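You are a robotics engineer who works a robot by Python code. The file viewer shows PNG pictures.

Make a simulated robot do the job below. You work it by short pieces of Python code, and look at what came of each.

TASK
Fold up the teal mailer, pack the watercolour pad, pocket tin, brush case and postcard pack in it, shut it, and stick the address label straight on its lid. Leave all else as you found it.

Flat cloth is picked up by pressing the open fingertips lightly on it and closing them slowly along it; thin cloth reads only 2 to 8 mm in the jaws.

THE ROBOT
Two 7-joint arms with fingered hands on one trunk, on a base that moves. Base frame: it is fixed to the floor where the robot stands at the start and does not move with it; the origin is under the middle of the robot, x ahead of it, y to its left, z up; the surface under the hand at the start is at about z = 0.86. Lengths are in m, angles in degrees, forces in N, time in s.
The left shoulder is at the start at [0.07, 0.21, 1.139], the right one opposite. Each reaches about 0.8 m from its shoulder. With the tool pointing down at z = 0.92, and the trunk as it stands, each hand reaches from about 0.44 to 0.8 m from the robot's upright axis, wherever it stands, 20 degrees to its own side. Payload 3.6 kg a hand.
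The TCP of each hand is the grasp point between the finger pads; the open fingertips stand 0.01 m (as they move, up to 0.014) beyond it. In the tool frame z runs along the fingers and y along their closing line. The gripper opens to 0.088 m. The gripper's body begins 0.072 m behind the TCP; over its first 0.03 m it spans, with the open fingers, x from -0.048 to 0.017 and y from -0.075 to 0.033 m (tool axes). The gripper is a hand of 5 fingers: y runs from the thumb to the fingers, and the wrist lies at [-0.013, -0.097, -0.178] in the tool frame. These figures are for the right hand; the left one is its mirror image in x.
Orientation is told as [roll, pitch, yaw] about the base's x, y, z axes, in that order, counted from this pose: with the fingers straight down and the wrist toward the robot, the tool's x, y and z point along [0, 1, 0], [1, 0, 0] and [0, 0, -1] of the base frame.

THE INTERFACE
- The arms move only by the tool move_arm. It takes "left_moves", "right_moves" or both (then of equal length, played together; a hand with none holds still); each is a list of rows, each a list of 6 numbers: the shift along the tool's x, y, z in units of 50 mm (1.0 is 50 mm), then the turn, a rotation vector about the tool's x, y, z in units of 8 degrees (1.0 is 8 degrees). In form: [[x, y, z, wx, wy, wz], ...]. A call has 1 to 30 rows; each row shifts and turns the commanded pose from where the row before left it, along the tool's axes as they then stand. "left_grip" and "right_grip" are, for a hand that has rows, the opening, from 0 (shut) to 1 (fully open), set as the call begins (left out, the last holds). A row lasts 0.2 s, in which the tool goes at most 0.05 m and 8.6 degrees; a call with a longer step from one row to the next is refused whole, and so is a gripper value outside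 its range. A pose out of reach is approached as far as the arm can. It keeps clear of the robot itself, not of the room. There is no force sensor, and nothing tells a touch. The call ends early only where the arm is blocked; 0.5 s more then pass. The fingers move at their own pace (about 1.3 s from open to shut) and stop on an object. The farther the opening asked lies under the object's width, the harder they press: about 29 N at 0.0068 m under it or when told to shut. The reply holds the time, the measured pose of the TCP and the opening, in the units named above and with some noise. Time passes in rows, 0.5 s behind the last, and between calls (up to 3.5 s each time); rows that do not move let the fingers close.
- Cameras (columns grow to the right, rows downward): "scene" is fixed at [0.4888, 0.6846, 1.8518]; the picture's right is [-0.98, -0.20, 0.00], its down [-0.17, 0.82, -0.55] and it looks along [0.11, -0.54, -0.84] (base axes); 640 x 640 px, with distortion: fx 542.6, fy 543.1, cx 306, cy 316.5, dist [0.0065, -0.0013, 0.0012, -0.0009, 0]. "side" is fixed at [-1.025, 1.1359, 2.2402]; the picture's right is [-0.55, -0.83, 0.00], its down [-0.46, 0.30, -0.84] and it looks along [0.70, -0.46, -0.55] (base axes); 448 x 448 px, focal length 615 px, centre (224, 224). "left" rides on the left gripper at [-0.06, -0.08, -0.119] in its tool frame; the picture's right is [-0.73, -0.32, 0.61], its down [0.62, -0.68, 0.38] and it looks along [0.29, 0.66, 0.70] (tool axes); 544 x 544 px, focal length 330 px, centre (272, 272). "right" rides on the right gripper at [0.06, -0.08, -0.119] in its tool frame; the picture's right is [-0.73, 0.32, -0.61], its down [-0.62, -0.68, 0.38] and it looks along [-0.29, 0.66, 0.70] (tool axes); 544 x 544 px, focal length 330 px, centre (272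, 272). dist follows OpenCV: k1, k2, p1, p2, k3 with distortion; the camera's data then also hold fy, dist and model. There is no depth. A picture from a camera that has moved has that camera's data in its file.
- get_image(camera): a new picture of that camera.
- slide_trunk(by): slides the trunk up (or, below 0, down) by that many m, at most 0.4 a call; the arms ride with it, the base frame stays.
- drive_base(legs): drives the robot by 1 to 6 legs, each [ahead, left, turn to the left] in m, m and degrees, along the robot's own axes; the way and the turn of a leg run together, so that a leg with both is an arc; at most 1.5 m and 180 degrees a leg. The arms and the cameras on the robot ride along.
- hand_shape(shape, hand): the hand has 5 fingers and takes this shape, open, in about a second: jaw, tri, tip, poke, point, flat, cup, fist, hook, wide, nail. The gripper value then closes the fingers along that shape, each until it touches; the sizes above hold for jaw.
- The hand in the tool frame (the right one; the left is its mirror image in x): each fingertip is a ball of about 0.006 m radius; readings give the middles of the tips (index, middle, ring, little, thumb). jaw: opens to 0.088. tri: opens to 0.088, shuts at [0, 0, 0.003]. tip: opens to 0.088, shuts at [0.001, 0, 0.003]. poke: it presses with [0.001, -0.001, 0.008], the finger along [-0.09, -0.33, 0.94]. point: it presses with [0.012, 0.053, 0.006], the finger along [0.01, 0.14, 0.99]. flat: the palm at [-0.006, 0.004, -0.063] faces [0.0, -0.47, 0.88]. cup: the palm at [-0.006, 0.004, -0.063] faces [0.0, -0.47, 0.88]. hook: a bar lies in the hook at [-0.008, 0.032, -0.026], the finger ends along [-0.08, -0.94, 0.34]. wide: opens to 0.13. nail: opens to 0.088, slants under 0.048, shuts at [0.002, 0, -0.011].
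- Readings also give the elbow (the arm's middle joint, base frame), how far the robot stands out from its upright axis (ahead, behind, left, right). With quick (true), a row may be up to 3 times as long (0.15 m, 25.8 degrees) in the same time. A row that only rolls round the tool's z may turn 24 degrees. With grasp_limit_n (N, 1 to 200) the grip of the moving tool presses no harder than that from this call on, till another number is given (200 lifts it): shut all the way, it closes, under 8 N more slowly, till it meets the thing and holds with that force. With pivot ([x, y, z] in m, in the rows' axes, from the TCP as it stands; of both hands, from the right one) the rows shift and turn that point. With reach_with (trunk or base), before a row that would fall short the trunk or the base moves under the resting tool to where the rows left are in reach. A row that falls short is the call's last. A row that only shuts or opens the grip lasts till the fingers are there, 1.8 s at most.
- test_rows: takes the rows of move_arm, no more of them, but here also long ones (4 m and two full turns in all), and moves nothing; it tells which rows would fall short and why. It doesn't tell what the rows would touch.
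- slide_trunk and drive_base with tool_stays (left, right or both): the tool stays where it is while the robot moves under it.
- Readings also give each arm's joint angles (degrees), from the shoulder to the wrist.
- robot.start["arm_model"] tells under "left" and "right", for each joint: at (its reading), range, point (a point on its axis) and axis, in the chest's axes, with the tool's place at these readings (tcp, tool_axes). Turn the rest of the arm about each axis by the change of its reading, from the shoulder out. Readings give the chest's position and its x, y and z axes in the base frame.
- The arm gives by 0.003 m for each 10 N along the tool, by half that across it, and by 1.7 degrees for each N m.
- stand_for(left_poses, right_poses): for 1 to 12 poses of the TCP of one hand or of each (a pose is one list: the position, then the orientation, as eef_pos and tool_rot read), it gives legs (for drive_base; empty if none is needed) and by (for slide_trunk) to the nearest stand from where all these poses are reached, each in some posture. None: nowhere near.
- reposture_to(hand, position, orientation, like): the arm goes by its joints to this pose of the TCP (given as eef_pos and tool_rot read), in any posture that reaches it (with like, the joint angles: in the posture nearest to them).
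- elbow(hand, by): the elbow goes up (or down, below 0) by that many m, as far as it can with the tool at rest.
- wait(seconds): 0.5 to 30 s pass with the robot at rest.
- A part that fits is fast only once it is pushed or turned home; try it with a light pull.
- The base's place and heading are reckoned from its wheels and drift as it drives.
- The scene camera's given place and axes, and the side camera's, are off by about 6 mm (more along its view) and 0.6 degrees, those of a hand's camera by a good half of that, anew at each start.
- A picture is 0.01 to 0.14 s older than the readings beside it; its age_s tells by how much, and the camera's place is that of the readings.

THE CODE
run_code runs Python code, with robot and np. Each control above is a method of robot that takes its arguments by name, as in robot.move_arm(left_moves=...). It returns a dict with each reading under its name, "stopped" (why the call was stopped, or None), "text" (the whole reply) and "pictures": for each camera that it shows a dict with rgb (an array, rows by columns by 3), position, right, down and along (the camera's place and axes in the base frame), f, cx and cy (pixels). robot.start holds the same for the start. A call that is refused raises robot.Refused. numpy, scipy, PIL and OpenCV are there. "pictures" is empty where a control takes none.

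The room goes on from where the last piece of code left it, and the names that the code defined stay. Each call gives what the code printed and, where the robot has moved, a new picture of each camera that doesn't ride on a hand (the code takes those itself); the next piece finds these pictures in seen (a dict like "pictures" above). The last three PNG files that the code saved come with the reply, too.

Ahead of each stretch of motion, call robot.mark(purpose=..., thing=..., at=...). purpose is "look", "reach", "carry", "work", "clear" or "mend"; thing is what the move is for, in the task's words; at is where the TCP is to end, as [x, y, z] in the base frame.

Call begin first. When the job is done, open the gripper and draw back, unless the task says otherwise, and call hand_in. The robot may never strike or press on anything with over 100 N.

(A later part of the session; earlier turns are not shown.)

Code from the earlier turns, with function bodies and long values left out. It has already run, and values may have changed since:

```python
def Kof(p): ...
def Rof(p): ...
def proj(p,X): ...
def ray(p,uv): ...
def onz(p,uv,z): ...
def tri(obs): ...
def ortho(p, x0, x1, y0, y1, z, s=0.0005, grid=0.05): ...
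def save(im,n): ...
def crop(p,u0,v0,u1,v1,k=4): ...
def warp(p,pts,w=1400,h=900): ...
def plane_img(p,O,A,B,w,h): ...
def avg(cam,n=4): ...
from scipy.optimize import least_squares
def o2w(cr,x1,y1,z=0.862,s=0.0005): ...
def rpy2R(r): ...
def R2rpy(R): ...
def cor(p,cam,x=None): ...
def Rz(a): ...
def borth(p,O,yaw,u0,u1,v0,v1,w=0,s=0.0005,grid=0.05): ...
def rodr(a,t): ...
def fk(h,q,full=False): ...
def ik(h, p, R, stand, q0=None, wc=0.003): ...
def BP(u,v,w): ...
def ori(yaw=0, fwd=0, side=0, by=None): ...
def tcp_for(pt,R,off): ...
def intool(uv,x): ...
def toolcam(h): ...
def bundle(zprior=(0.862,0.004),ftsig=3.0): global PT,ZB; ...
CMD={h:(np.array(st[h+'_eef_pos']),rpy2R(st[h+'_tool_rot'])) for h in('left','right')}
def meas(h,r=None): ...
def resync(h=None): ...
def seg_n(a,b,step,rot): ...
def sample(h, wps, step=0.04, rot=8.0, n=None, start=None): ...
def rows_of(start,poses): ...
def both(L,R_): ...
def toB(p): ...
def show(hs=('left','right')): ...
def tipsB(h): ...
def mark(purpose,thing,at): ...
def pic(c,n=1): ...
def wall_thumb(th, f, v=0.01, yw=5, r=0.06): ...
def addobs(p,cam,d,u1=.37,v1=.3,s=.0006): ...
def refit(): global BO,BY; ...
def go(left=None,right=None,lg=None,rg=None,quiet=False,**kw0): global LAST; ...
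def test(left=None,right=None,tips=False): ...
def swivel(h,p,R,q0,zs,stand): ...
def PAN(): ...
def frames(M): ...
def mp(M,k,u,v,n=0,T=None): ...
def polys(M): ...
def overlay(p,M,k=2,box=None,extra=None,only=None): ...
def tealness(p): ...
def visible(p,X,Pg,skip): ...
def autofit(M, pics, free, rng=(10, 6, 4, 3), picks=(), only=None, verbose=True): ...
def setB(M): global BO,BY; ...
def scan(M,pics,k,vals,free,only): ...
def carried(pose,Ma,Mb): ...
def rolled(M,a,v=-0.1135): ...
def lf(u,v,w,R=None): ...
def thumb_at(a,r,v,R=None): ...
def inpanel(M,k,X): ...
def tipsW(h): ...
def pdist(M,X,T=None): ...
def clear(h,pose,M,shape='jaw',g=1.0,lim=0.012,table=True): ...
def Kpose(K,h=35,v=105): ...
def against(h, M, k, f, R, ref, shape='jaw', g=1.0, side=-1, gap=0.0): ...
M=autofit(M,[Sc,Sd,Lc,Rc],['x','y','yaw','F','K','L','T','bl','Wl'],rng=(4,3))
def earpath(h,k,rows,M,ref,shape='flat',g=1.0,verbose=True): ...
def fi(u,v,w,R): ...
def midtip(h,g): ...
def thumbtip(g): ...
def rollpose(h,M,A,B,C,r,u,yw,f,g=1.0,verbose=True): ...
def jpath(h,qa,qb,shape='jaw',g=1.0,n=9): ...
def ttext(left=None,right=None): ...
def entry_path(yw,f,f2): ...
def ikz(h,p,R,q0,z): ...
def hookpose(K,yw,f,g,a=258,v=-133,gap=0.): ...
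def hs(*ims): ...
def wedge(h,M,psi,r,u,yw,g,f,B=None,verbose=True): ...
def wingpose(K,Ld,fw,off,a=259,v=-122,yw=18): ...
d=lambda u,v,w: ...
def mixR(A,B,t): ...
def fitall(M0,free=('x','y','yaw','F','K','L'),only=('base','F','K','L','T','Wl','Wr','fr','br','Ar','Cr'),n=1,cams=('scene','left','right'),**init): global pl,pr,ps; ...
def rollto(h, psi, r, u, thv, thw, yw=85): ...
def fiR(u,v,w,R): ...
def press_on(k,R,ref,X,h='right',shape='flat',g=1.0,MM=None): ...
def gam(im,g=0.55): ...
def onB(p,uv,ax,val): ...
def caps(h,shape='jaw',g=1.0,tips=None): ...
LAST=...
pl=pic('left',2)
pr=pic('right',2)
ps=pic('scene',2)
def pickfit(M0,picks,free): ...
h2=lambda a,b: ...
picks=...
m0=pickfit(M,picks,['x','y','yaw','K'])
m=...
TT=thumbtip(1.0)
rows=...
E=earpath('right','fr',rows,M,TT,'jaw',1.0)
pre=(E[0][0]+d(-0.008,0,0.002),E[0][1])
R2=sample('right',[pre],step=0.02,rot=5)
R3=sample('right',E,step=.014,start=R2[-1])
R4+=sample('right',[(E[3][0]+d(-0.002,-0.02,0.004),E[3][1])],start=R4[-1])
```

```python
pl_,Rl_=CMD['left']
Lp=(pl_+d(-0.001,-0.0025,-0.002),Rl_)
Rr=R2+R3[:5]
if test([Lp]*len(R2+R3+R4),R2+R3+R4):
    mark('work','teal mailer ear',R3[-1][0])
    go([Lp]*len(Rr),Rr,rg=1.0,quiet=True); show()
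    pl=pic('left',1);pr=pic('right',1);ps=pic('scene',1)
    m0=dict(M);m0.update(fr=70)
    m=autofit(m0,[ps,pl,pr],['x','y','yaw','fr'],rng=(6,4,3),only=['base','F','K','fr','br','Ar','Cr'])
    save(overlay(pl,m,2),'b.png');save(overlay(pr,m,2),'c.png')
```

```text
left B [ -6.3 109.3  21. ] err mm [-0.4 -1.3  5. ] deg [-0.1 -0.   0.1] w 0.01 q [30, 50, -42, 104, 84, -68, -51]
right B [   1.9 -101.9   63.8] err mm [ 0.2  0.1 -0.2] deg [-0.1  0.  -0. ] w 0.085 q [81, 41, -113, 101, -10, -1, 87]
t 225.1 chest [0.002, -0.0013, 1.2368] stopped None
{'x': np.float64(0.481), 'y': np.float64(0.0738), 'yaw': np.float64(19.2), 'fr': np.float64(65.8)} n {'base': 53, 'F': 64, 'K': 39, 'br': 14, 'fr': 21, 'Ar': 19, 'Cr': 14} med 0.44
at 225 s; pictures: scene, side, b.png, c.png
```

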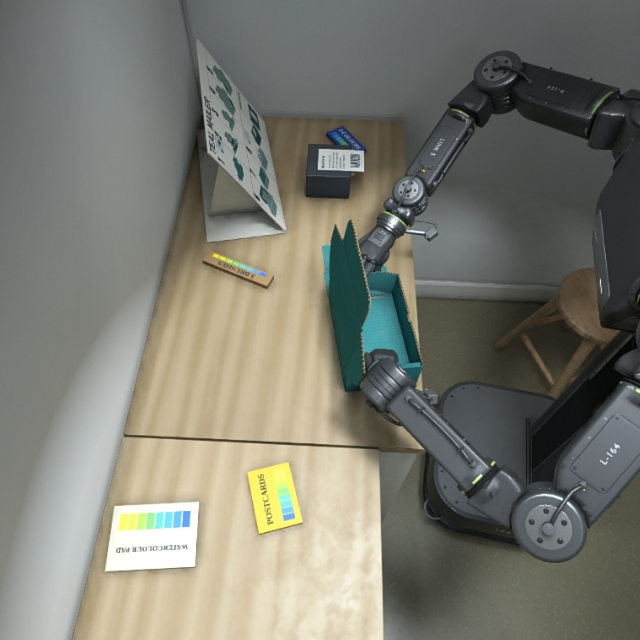

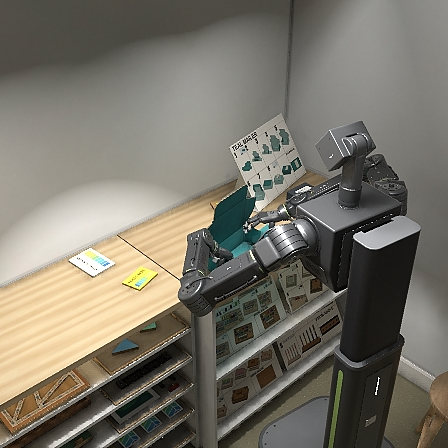

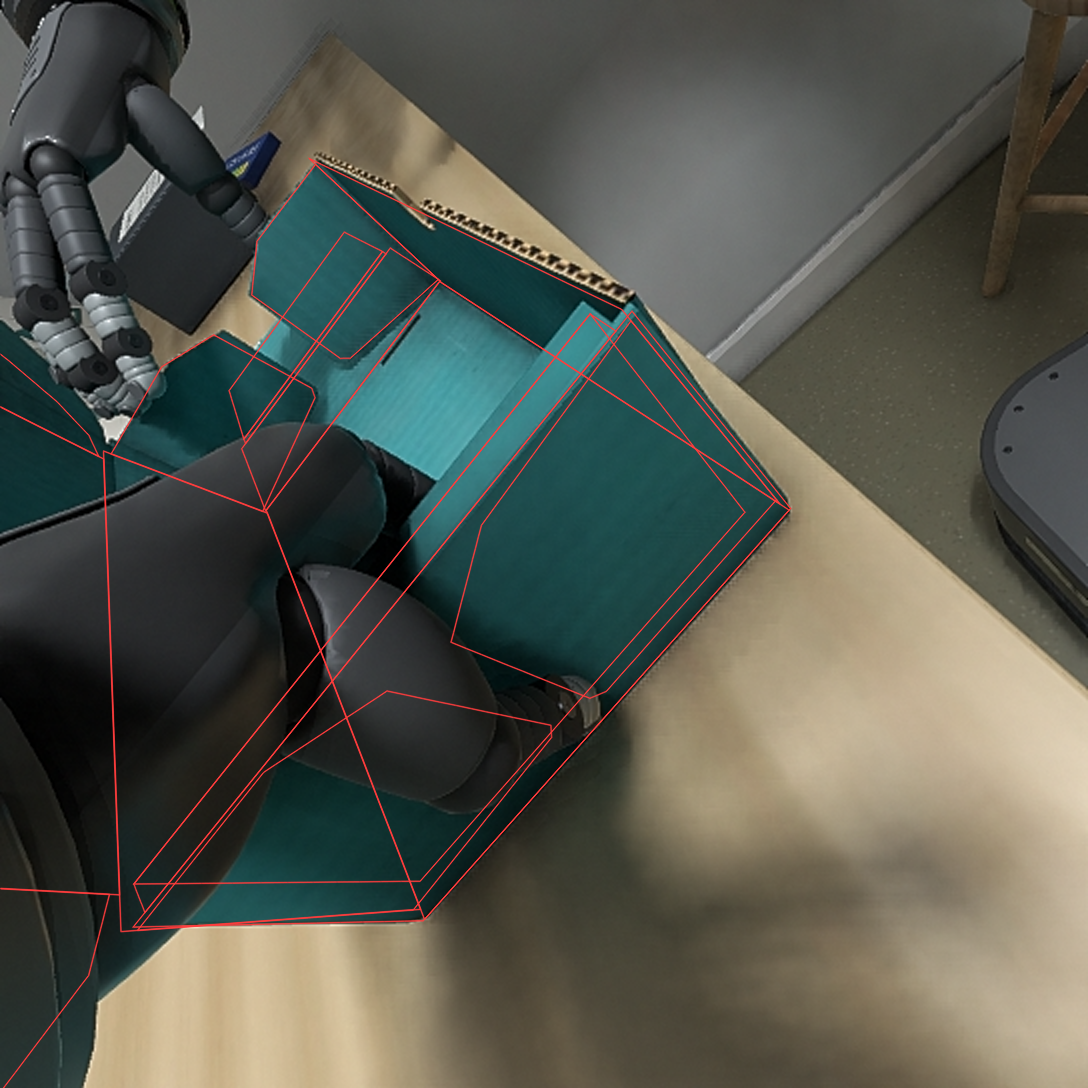

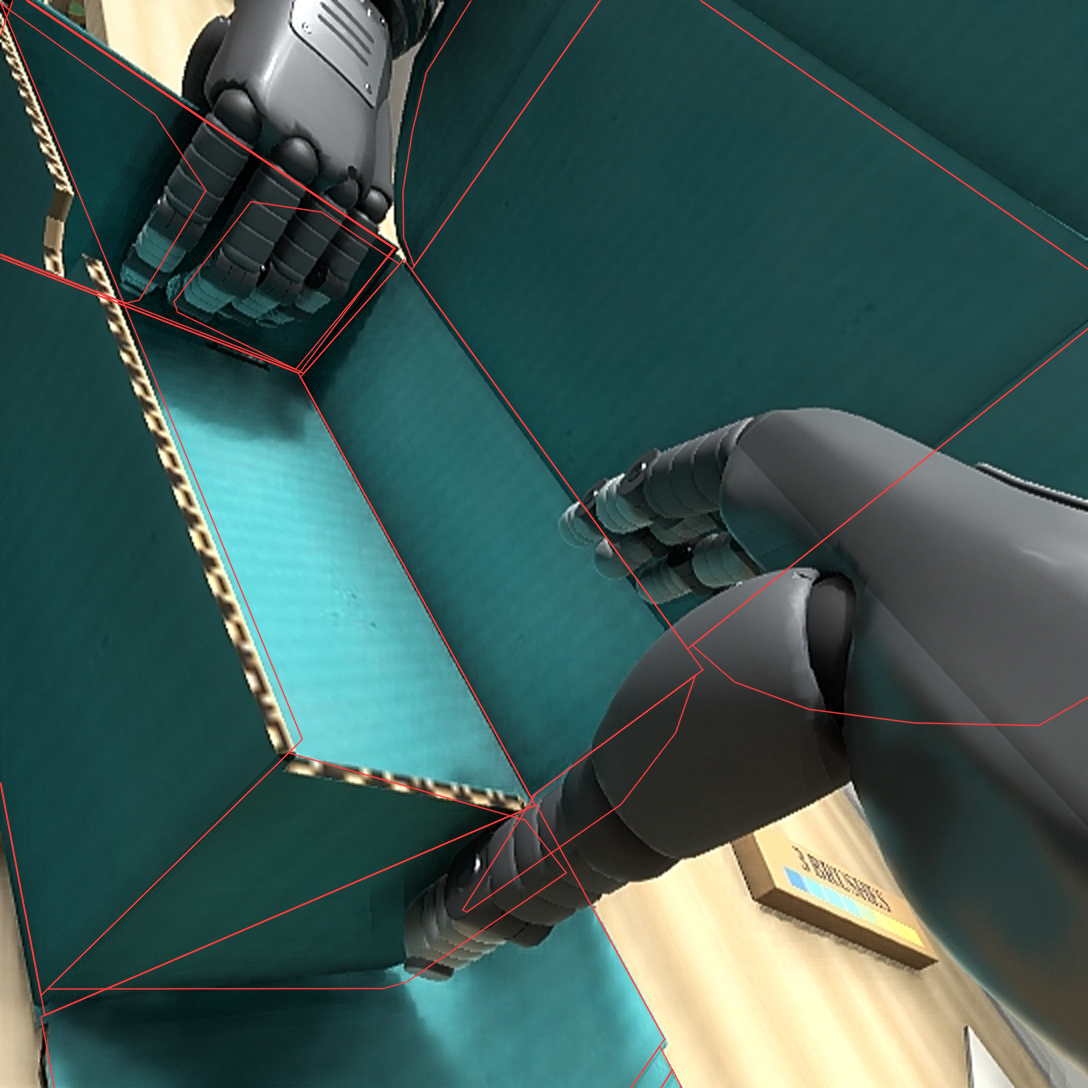

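```python
Rr=R3[5:]
if test(None,Rr+R4):
    go(None,Rr,quiet=True); show()
    pl=pic('left',1);pr=pic('right',6);ps=pic('scene',1)
    save(crop(pl,0,0,544,544,2),'b.png');save(crop(pr,0,0,544,544,2),'c.png')
    c1=proj(pr,BP(0.038,0.107,0));c2=proj(pr,BP(-0.038,0.107,0));print(c1,c2)
    save(gam(crop(pr,int(c1[0])-50,int(c1[1])-35,int(c1[0])+50,int(c1[1])+35,10),0.5),'a.png')
```

```text
left B [ -6.3 109.3  20.9] err mm [-0.4 -1.3  4.9] deg [-0.1 -0.   0.1] w 0.01 q [30, 50, -42, 104, 84, -68, -51]
right B [ -6.1 -37.8  65.5] err mm [-0.4 -0.5  0.1] deg [0.  0.1 0. ] w 0.0797 q [82, 33, -115, 100, -10, 2, 86]
t 226.7 chest [0.003, 0.001, 1.2365] stopped None
[179.48055274 248.51855376] [ 88.28667247 216.23282503]
at 229 s; pictures: scene, side, b.png, c.png, a.png
```

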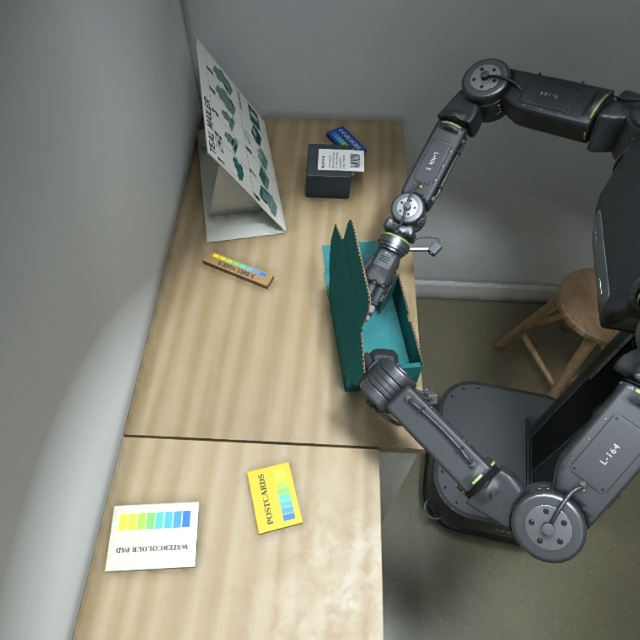

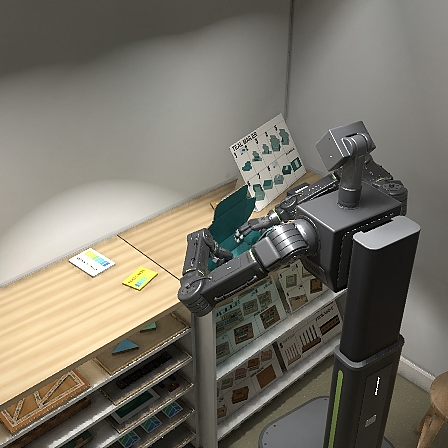

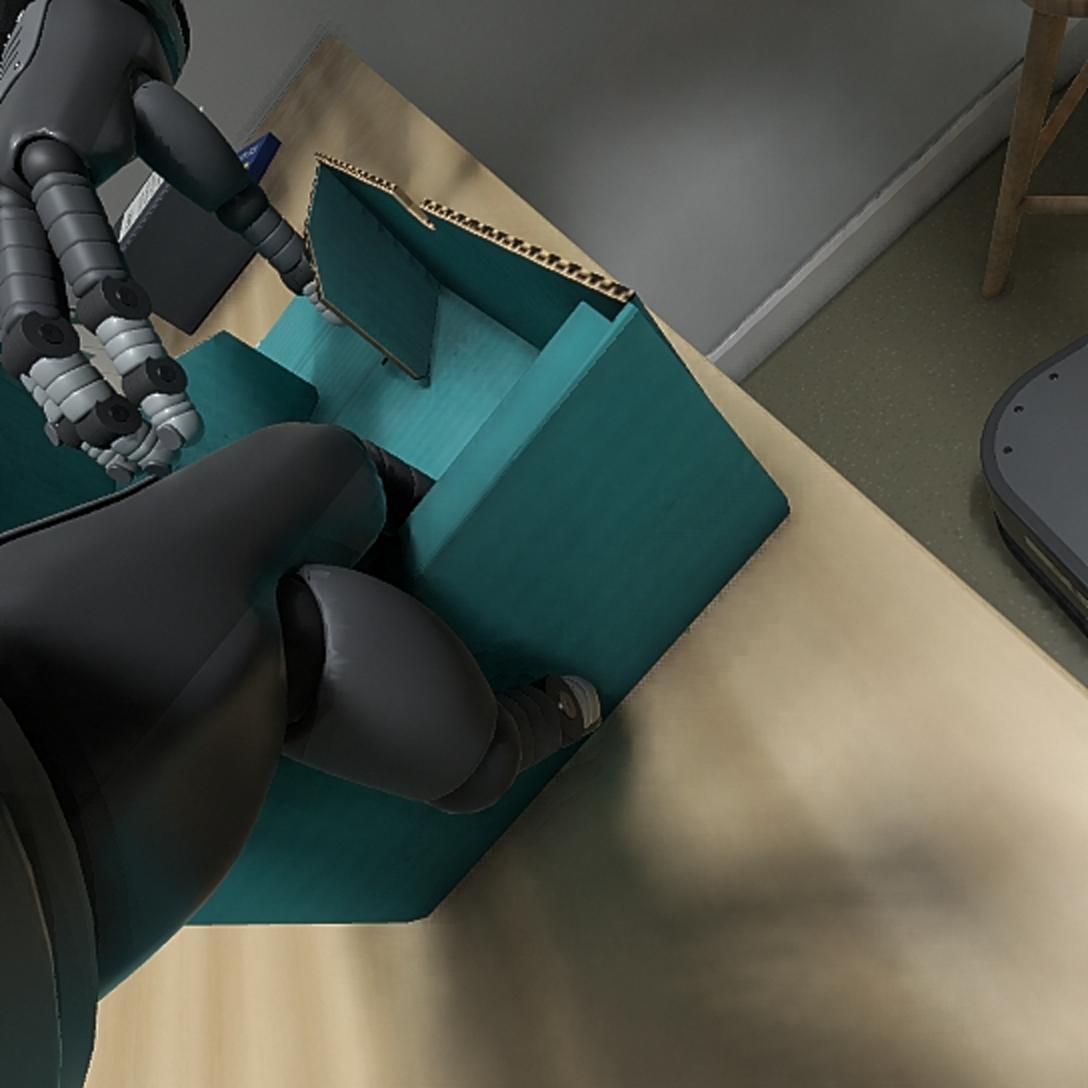

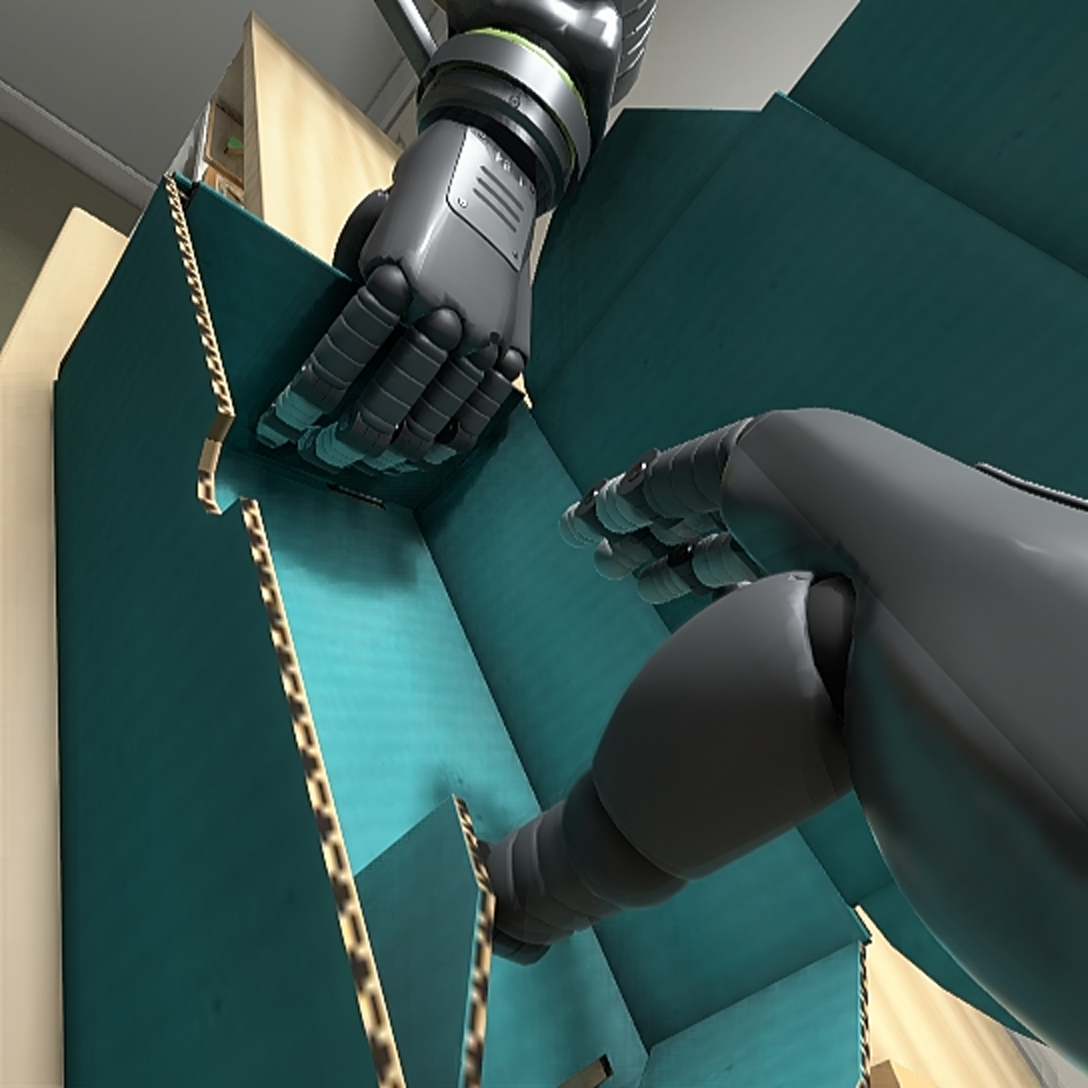

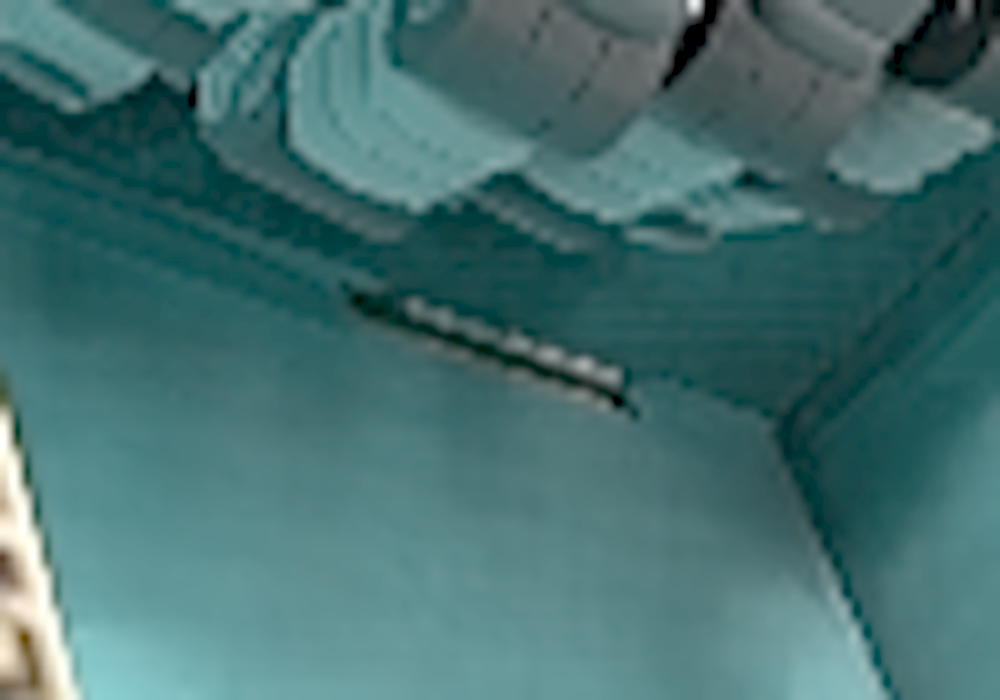

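```python
pl_,Rl_=CMD['left']
L=sample('left',[(pl_+d(0,-0.001,-0.007),Rl_)],n=4)
def tabview(name='a.png',pt=(0.038,0.107,0)):
    global pr
    pr=pic('right',5);c1=proj(pr,BP(*pt));save(gam(crop(pr,max(0,int(c1[0])-50),max(0,int(c1[1])-35),int(c1[0])+50,int(c1[1])+35,10),0.5),name)
if test(L,None):
    mark('work','teal mailer side wall',L[-1][0])
    go(L,None,quiet=True,grasp_limit_n=7); show(); print(np.round(tipsB('left')*1000,1))
    tabview(); pl=pic('left',3); save(crop(pl,130,110,400,380,4),'b.png')
```

```text
left B [ -4.9 109.5   9.5] err mm [ 1.  -0.1  0.5] deg [-0.   0.1  0.1] w 0.0141 q [29, 49, -43, 103, 83, -67, -52]
right B [ -5.6 -37.7  65.5] err mm [ 0.1 -0.4  0.1] deg [0.  0.1 0. ] w 0.0755 q [82, 34, -115, 100, -10, 2, 86]
t 232.0 chest [0.0035, 0.0013, 1.2364] stopped None
[[-10.8 100.    7.3]
 [  1.4  99.    7.6]
 [ 16.4  97.    9.3]
 [ 26.5  91.3  19.3]
 [ -3.  119.4   8.5]]
at 234 s; pictures: scene, side, a.png, b.png
```

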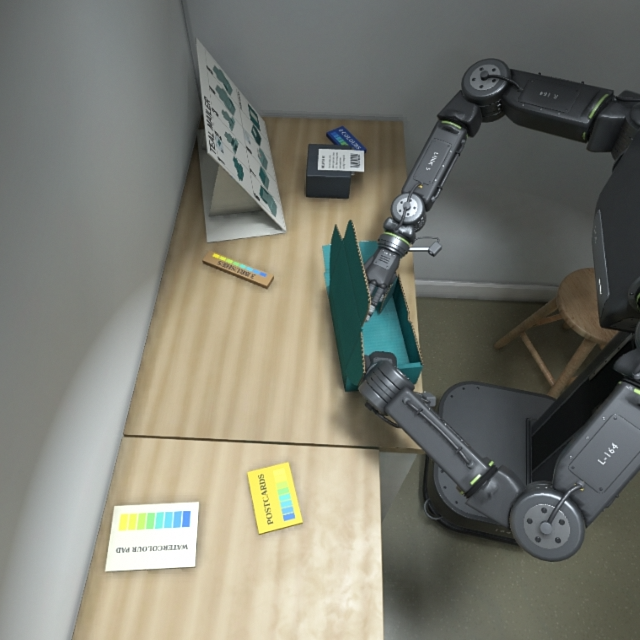

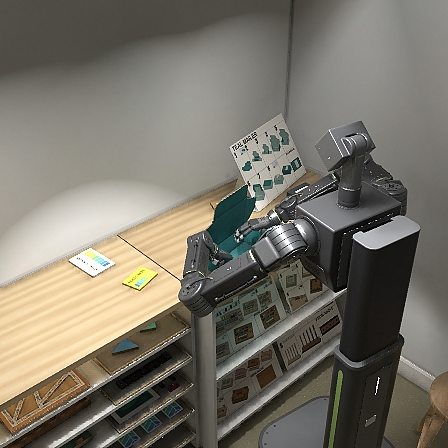

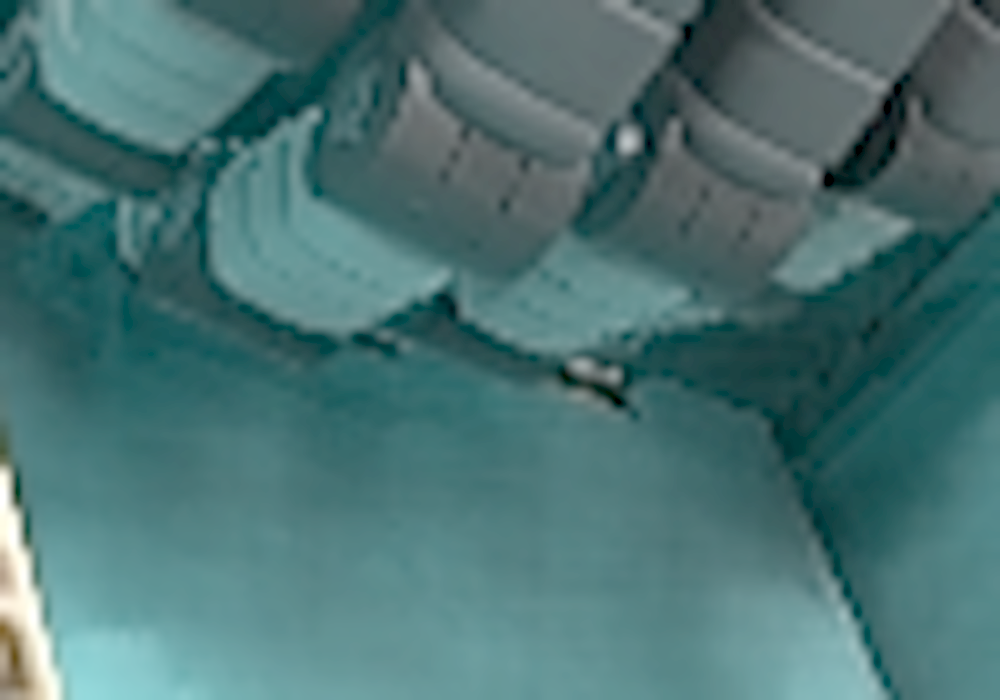

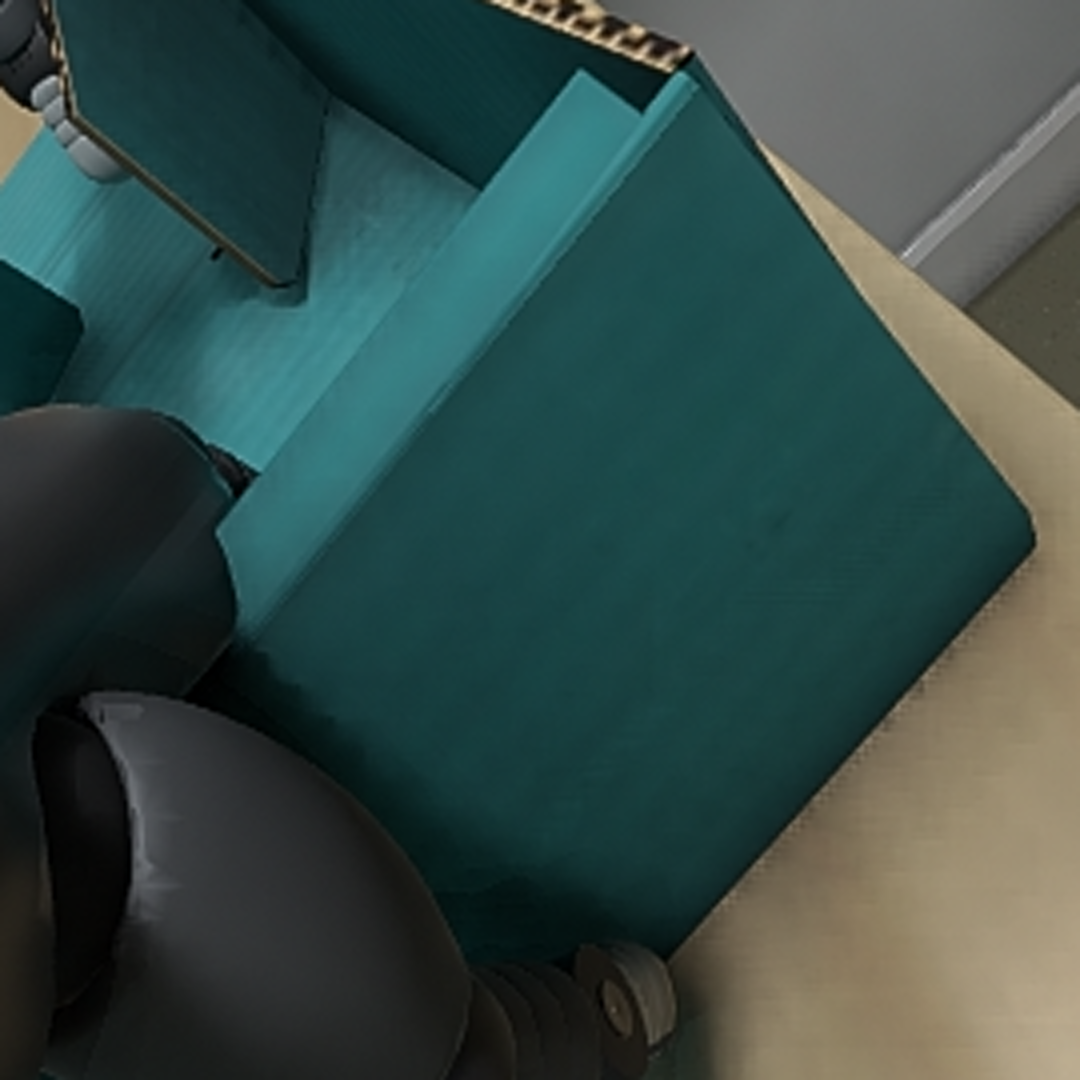

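```python
pl=pic('left',2);pr=pic('right',4);ps=pic('scene',3)
m0=dict(m);m0.update(fr=141,L=8,T=2)
m=autofit(m0,[ps,pl,pr],['x','y','yaw','F','K','L','br','fr'],rng=(4,3),only=['base','F','K','L','Wl','Wr','fr','br','Ar','Cr'])
save(overlay(pr,m,2),'c.png'); save(gam(crop(pr,235,170,295,230,14),0.5),'a.png');save(overlay(pl,m,2),'b.png')
```

```text
{'x': np.float64(0.4806), 'y': np.float64(0.0719), 'yaw': np.float64(19.1), 'F': np.float64(90.6), 'K': np.float64(81.1), 'L': np.float64(11.1), 'br': np.float64(81.9), 'fr': np.float64(144.4)} n {'base': 45, 'F': 93, 'K': 43, 'L': 39, 'Wl': 5, 'Wr': 13, 'br': 11, 'fr': 18, 'Ar': 3, 'Cr': 18} med 0.27
at 238 s; pictures: c.png, a.png, b.png
```

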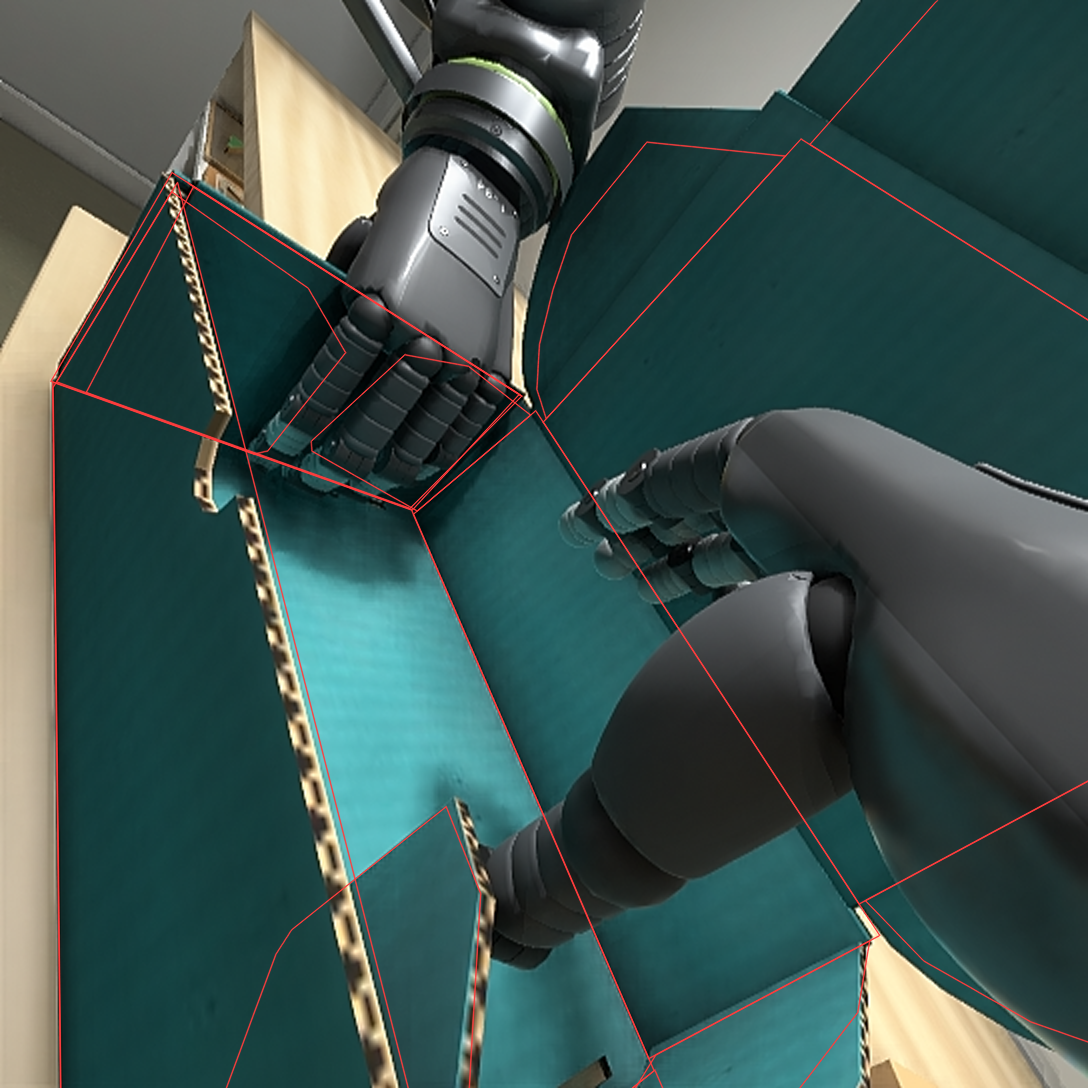

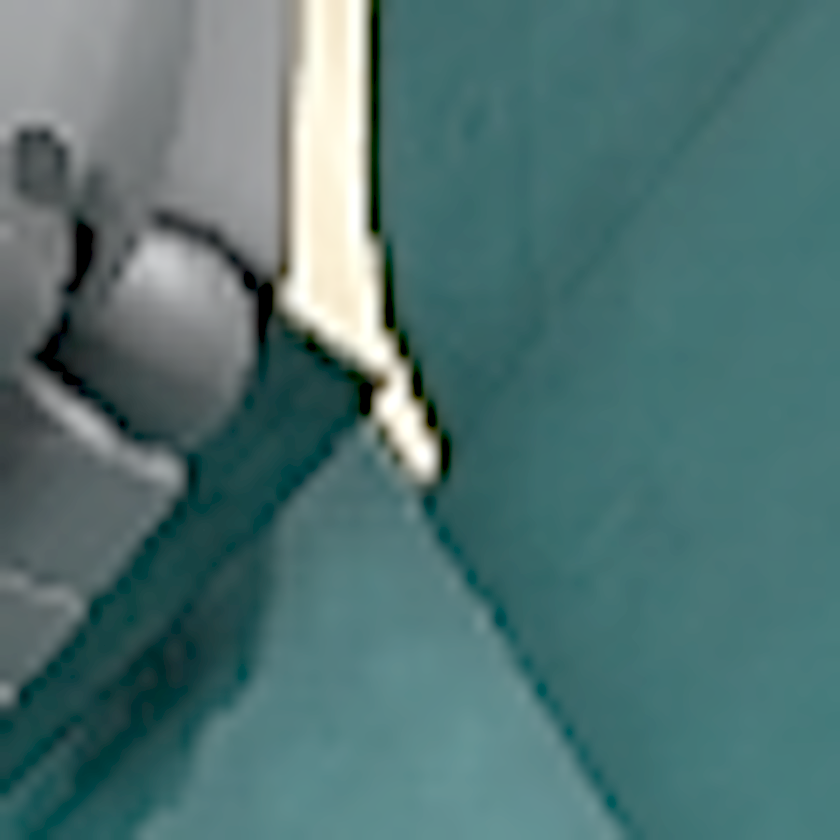

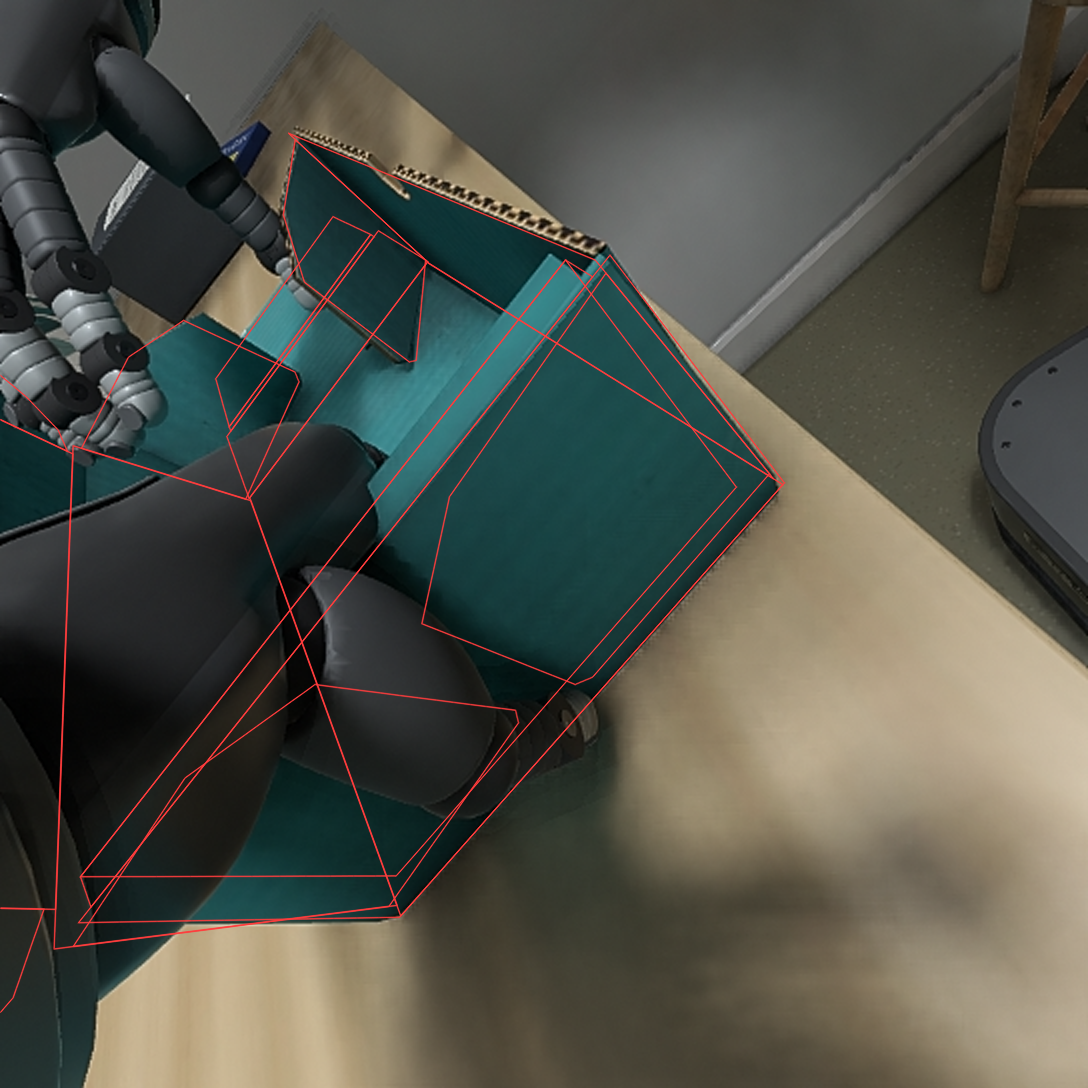

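```python
m.update(K=86,L=9,br=72,F=90,fr=70);M.update(m);setB(M)
def hh(pR,gR,pL,gL,sR='jaw',sL='jaw'):
    N1,X1,r1=caps('right',sR,gR);N2,X2,r2=caps('left',sL,gL)
    A=X1@pR[1].T+pR[0];B=X2@pL[1].T+pL[0];D=np.linalg.norm(A[:,None]-B[None],axis=2)-r1[:,None]-r2[None]
    i,j=np.unravel_index(D.argmin(),D.shape);return '%s-%s %.0f'%(N1[i],N2[j],D.min()*1000)
IDX=np.array([.005,.006,.003])
for yw,f,sd,u in [(25,0,0,-52),(35,5,0,-52),(45,5,0,-54),(35,5,8,-52),(35,15,8,-52)]:
    R=ori(yw,f,sd);p=tcp_for(BP(u/1e3,0.108,0.083),R,IDX)
    up_=(CMD['right'][0]+d(0,0,0.05),CMD['right'][1])
    rows=sample('right',[up_,(p+d(-0.005,-0.01,0.02),R),(p,R,0.01),(p+d(0,0,-0.008),R,0.004)])
    print((yw,f,sd,u),hh((p,R),0,meas('left'),0.08),clear('right',(p,R),M,'jaw',0,lim=0.006),ttext(None,rows))
```

```text
(25, 0, 0, -52) middleP-palm 10 Al:index 3, Bl:index -1, Cl:index -1 ok
(35, 5, 0, -52) ring-palm 8 Al:index 3, Bl:index -1, Cl:index -1 ok
(45, 5, 0, -54) ring-palm 6 Al:index 3, Bl:index -1, Cl:index -1 ok
(35, 5, 8, -52) ring-palm 6 Al:index 3, Bl:index -1, Cl:index -1 ok
(35, 15, 8, -52) ring-palm 8 F:thumb 6, Al:index 3, Bl:index -1, Cl:index -1 ok
at 241 s; pictures: scene, side
```

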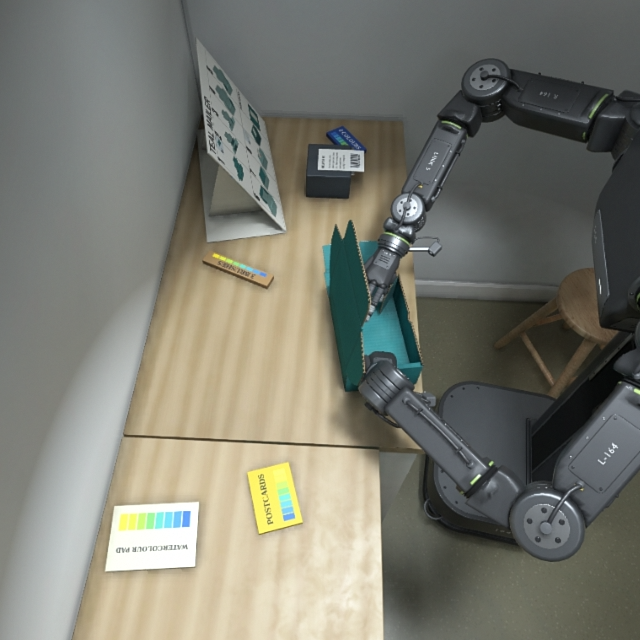

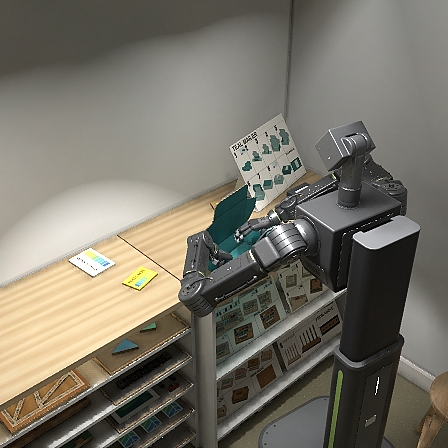

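```python
R=ori(27,5,0);p=tcp_for(BP(-0.053,0.1088,0.083),R,IDX)
pa,Ra=CMD['right']
R1=sample('right',[(pa+d(0.004,-0.006,0.044),Ra,0.022),(p+d(0.002,-0.045,0.024),R,0.025)],rot=6)
print(len(R1),[hh(q,gg,meas('left'),0.08) for q,gg in zip(R1,np.linspace(1,0.3,len(R1)))])
R2=sample('right',[(p+d(0,-0.004,0.012),R,0.03),(p,R,0.01),(p+d(0,0,-0.008),R,0.004)],start=R1[-1])
if test(None,R1+R2):
    mark('work','teal mailer side wall',p)
    go(None,R1,rg=0.0,quiet=True); print(np.round(np.array(LAST['right_fingertips'])*1000,1))
    if np.array(LAST['right_fingertips'])[0][1]<0.015:
        go(None,R2,quiet=True); show(); print(np.round(tipsB('right')*1000,1))
        pl=pic('left',3);pr=pic('right',3); save(crop(pl,130,60,400,330,4),'b.png');save(gam(crop(pr,0,0,544,544,2),0.7),'c.png')
```

```text
8 ['index-palm 74', 'index-palm 86', 'index-palm 76', 'index-palm 65', 'index-palm 54', 'index-palm 43', 'index-palm 34', 'index-palm 29']
[[  5.6   2.4   3.1]
 [ -9.3   3.9   3. ]
 [-22.9   5.1   1. ]
 [-35.6   4.  -10.4]
 [ -0.4  -6.8   2.9]]
left B [ -3.2 111.5   9.3] err mm [1.  0.8 0.3] deg [-0.   0.1 -0. ] w 0.0098 q [29, 49, -43, 102, 83, -67, -52]
right B [-54.1 101.3  82.8] err mm [ 2.2 -0.2  5.4] deg [ 0.4 -0.1 -0.2] w 0.0 q [93, 2, -117, 110, 35, -53, 90]
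t 247.6 chest [0.0018, 0.0004, 1.2409] stopped None
[[-59.8 104.3  81.4]
 [-50.1  95.   80.9]
 [-41.3  81.9  82.9]
 [-35.4  70.9  93.4]
 [-47.  104.5  86.2]]
at 248 s; pictures: scene, side, b.png, c.png
```

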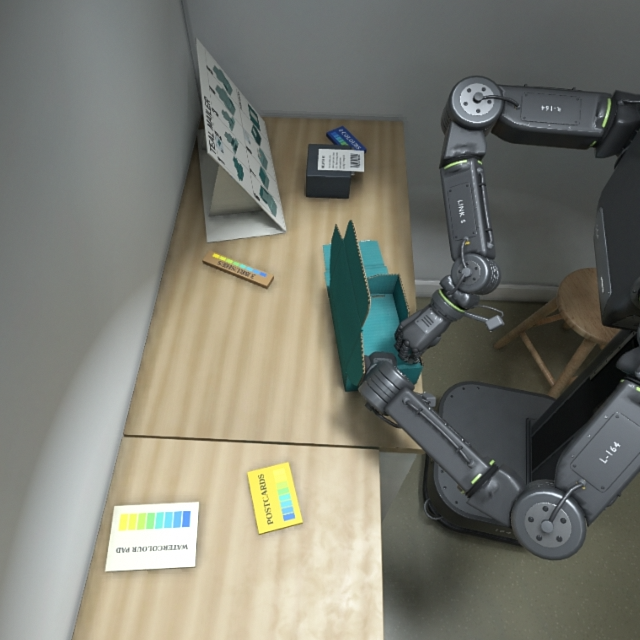

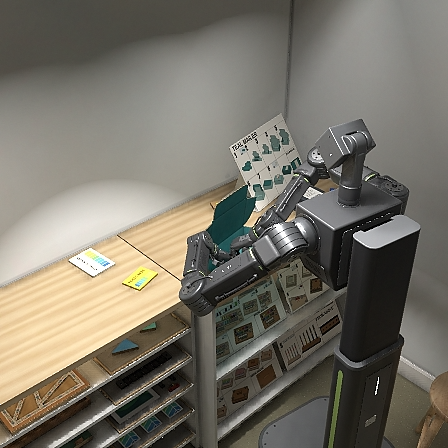

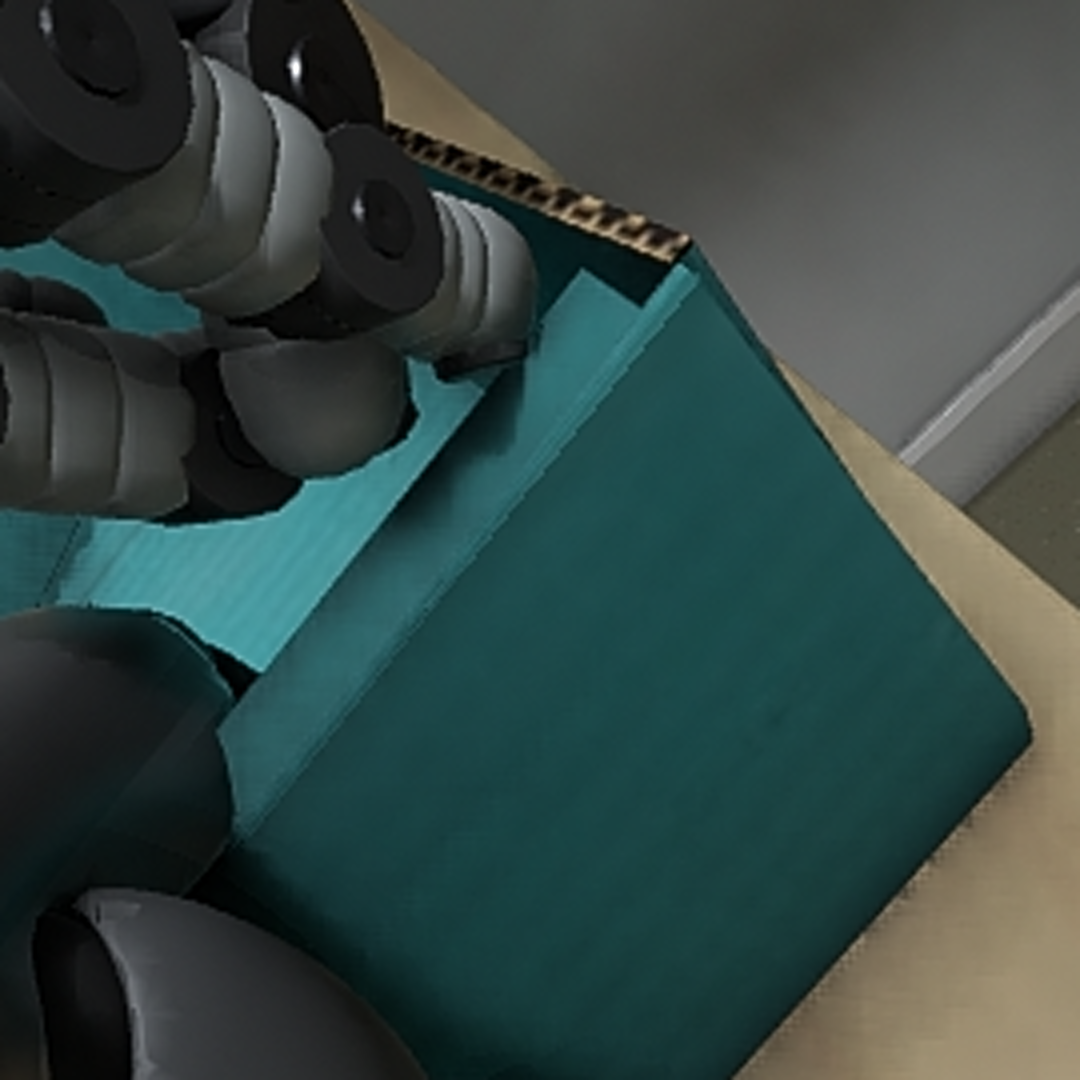

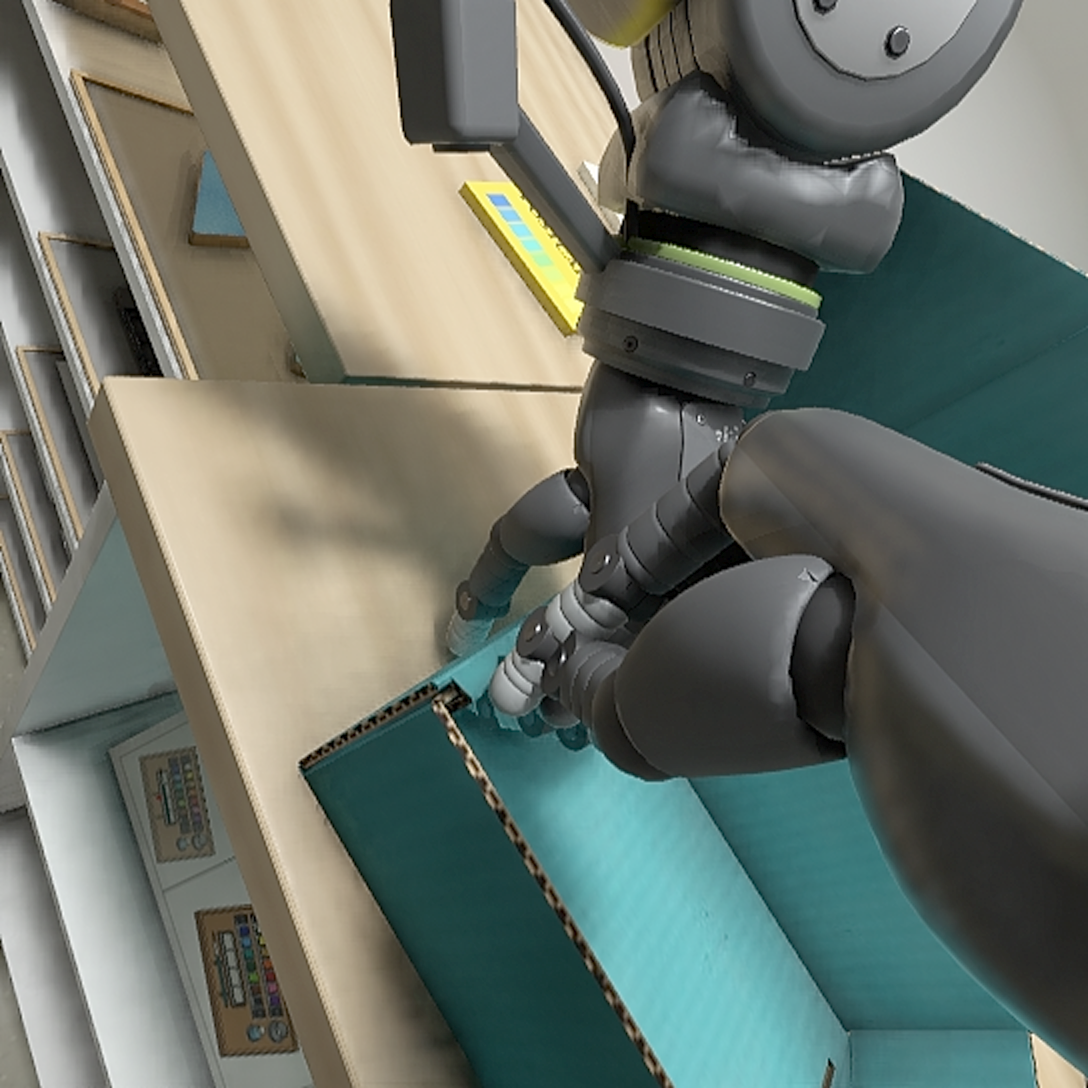

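```python
pl=pic('left',6);pr=pic('right',6)
print(proj(pr,BP(-0.038,0.107,0)),proj(pr,BP(0.038,0.107,0)),toB(pl['position'])*1000,toB(pr['position'])*1000)
save(gam(crop(pr,200,310,300,390,10),0.6),'a.png');save(gam(crop(pl,255,105,325,165,14),0.7),'b.png')
print(np.round(tipsB('left')*1000,1))
```

```text
[197.35554375 362.2512576 ] [265.55812252 315.22677928] [-46.10975956 202.42845698 132.54463154] [-157.27549714  117.41951624  191.88642052]
[[-10.3 102.9   5.7]
 [  3.5 101.    7.7]
 [ 18.   98.8   9.1]
 [ 30.2  96.   18.8]
 [ -1.  120.7   7.3]]
at 248 s; pictures: a.png, b.png
```

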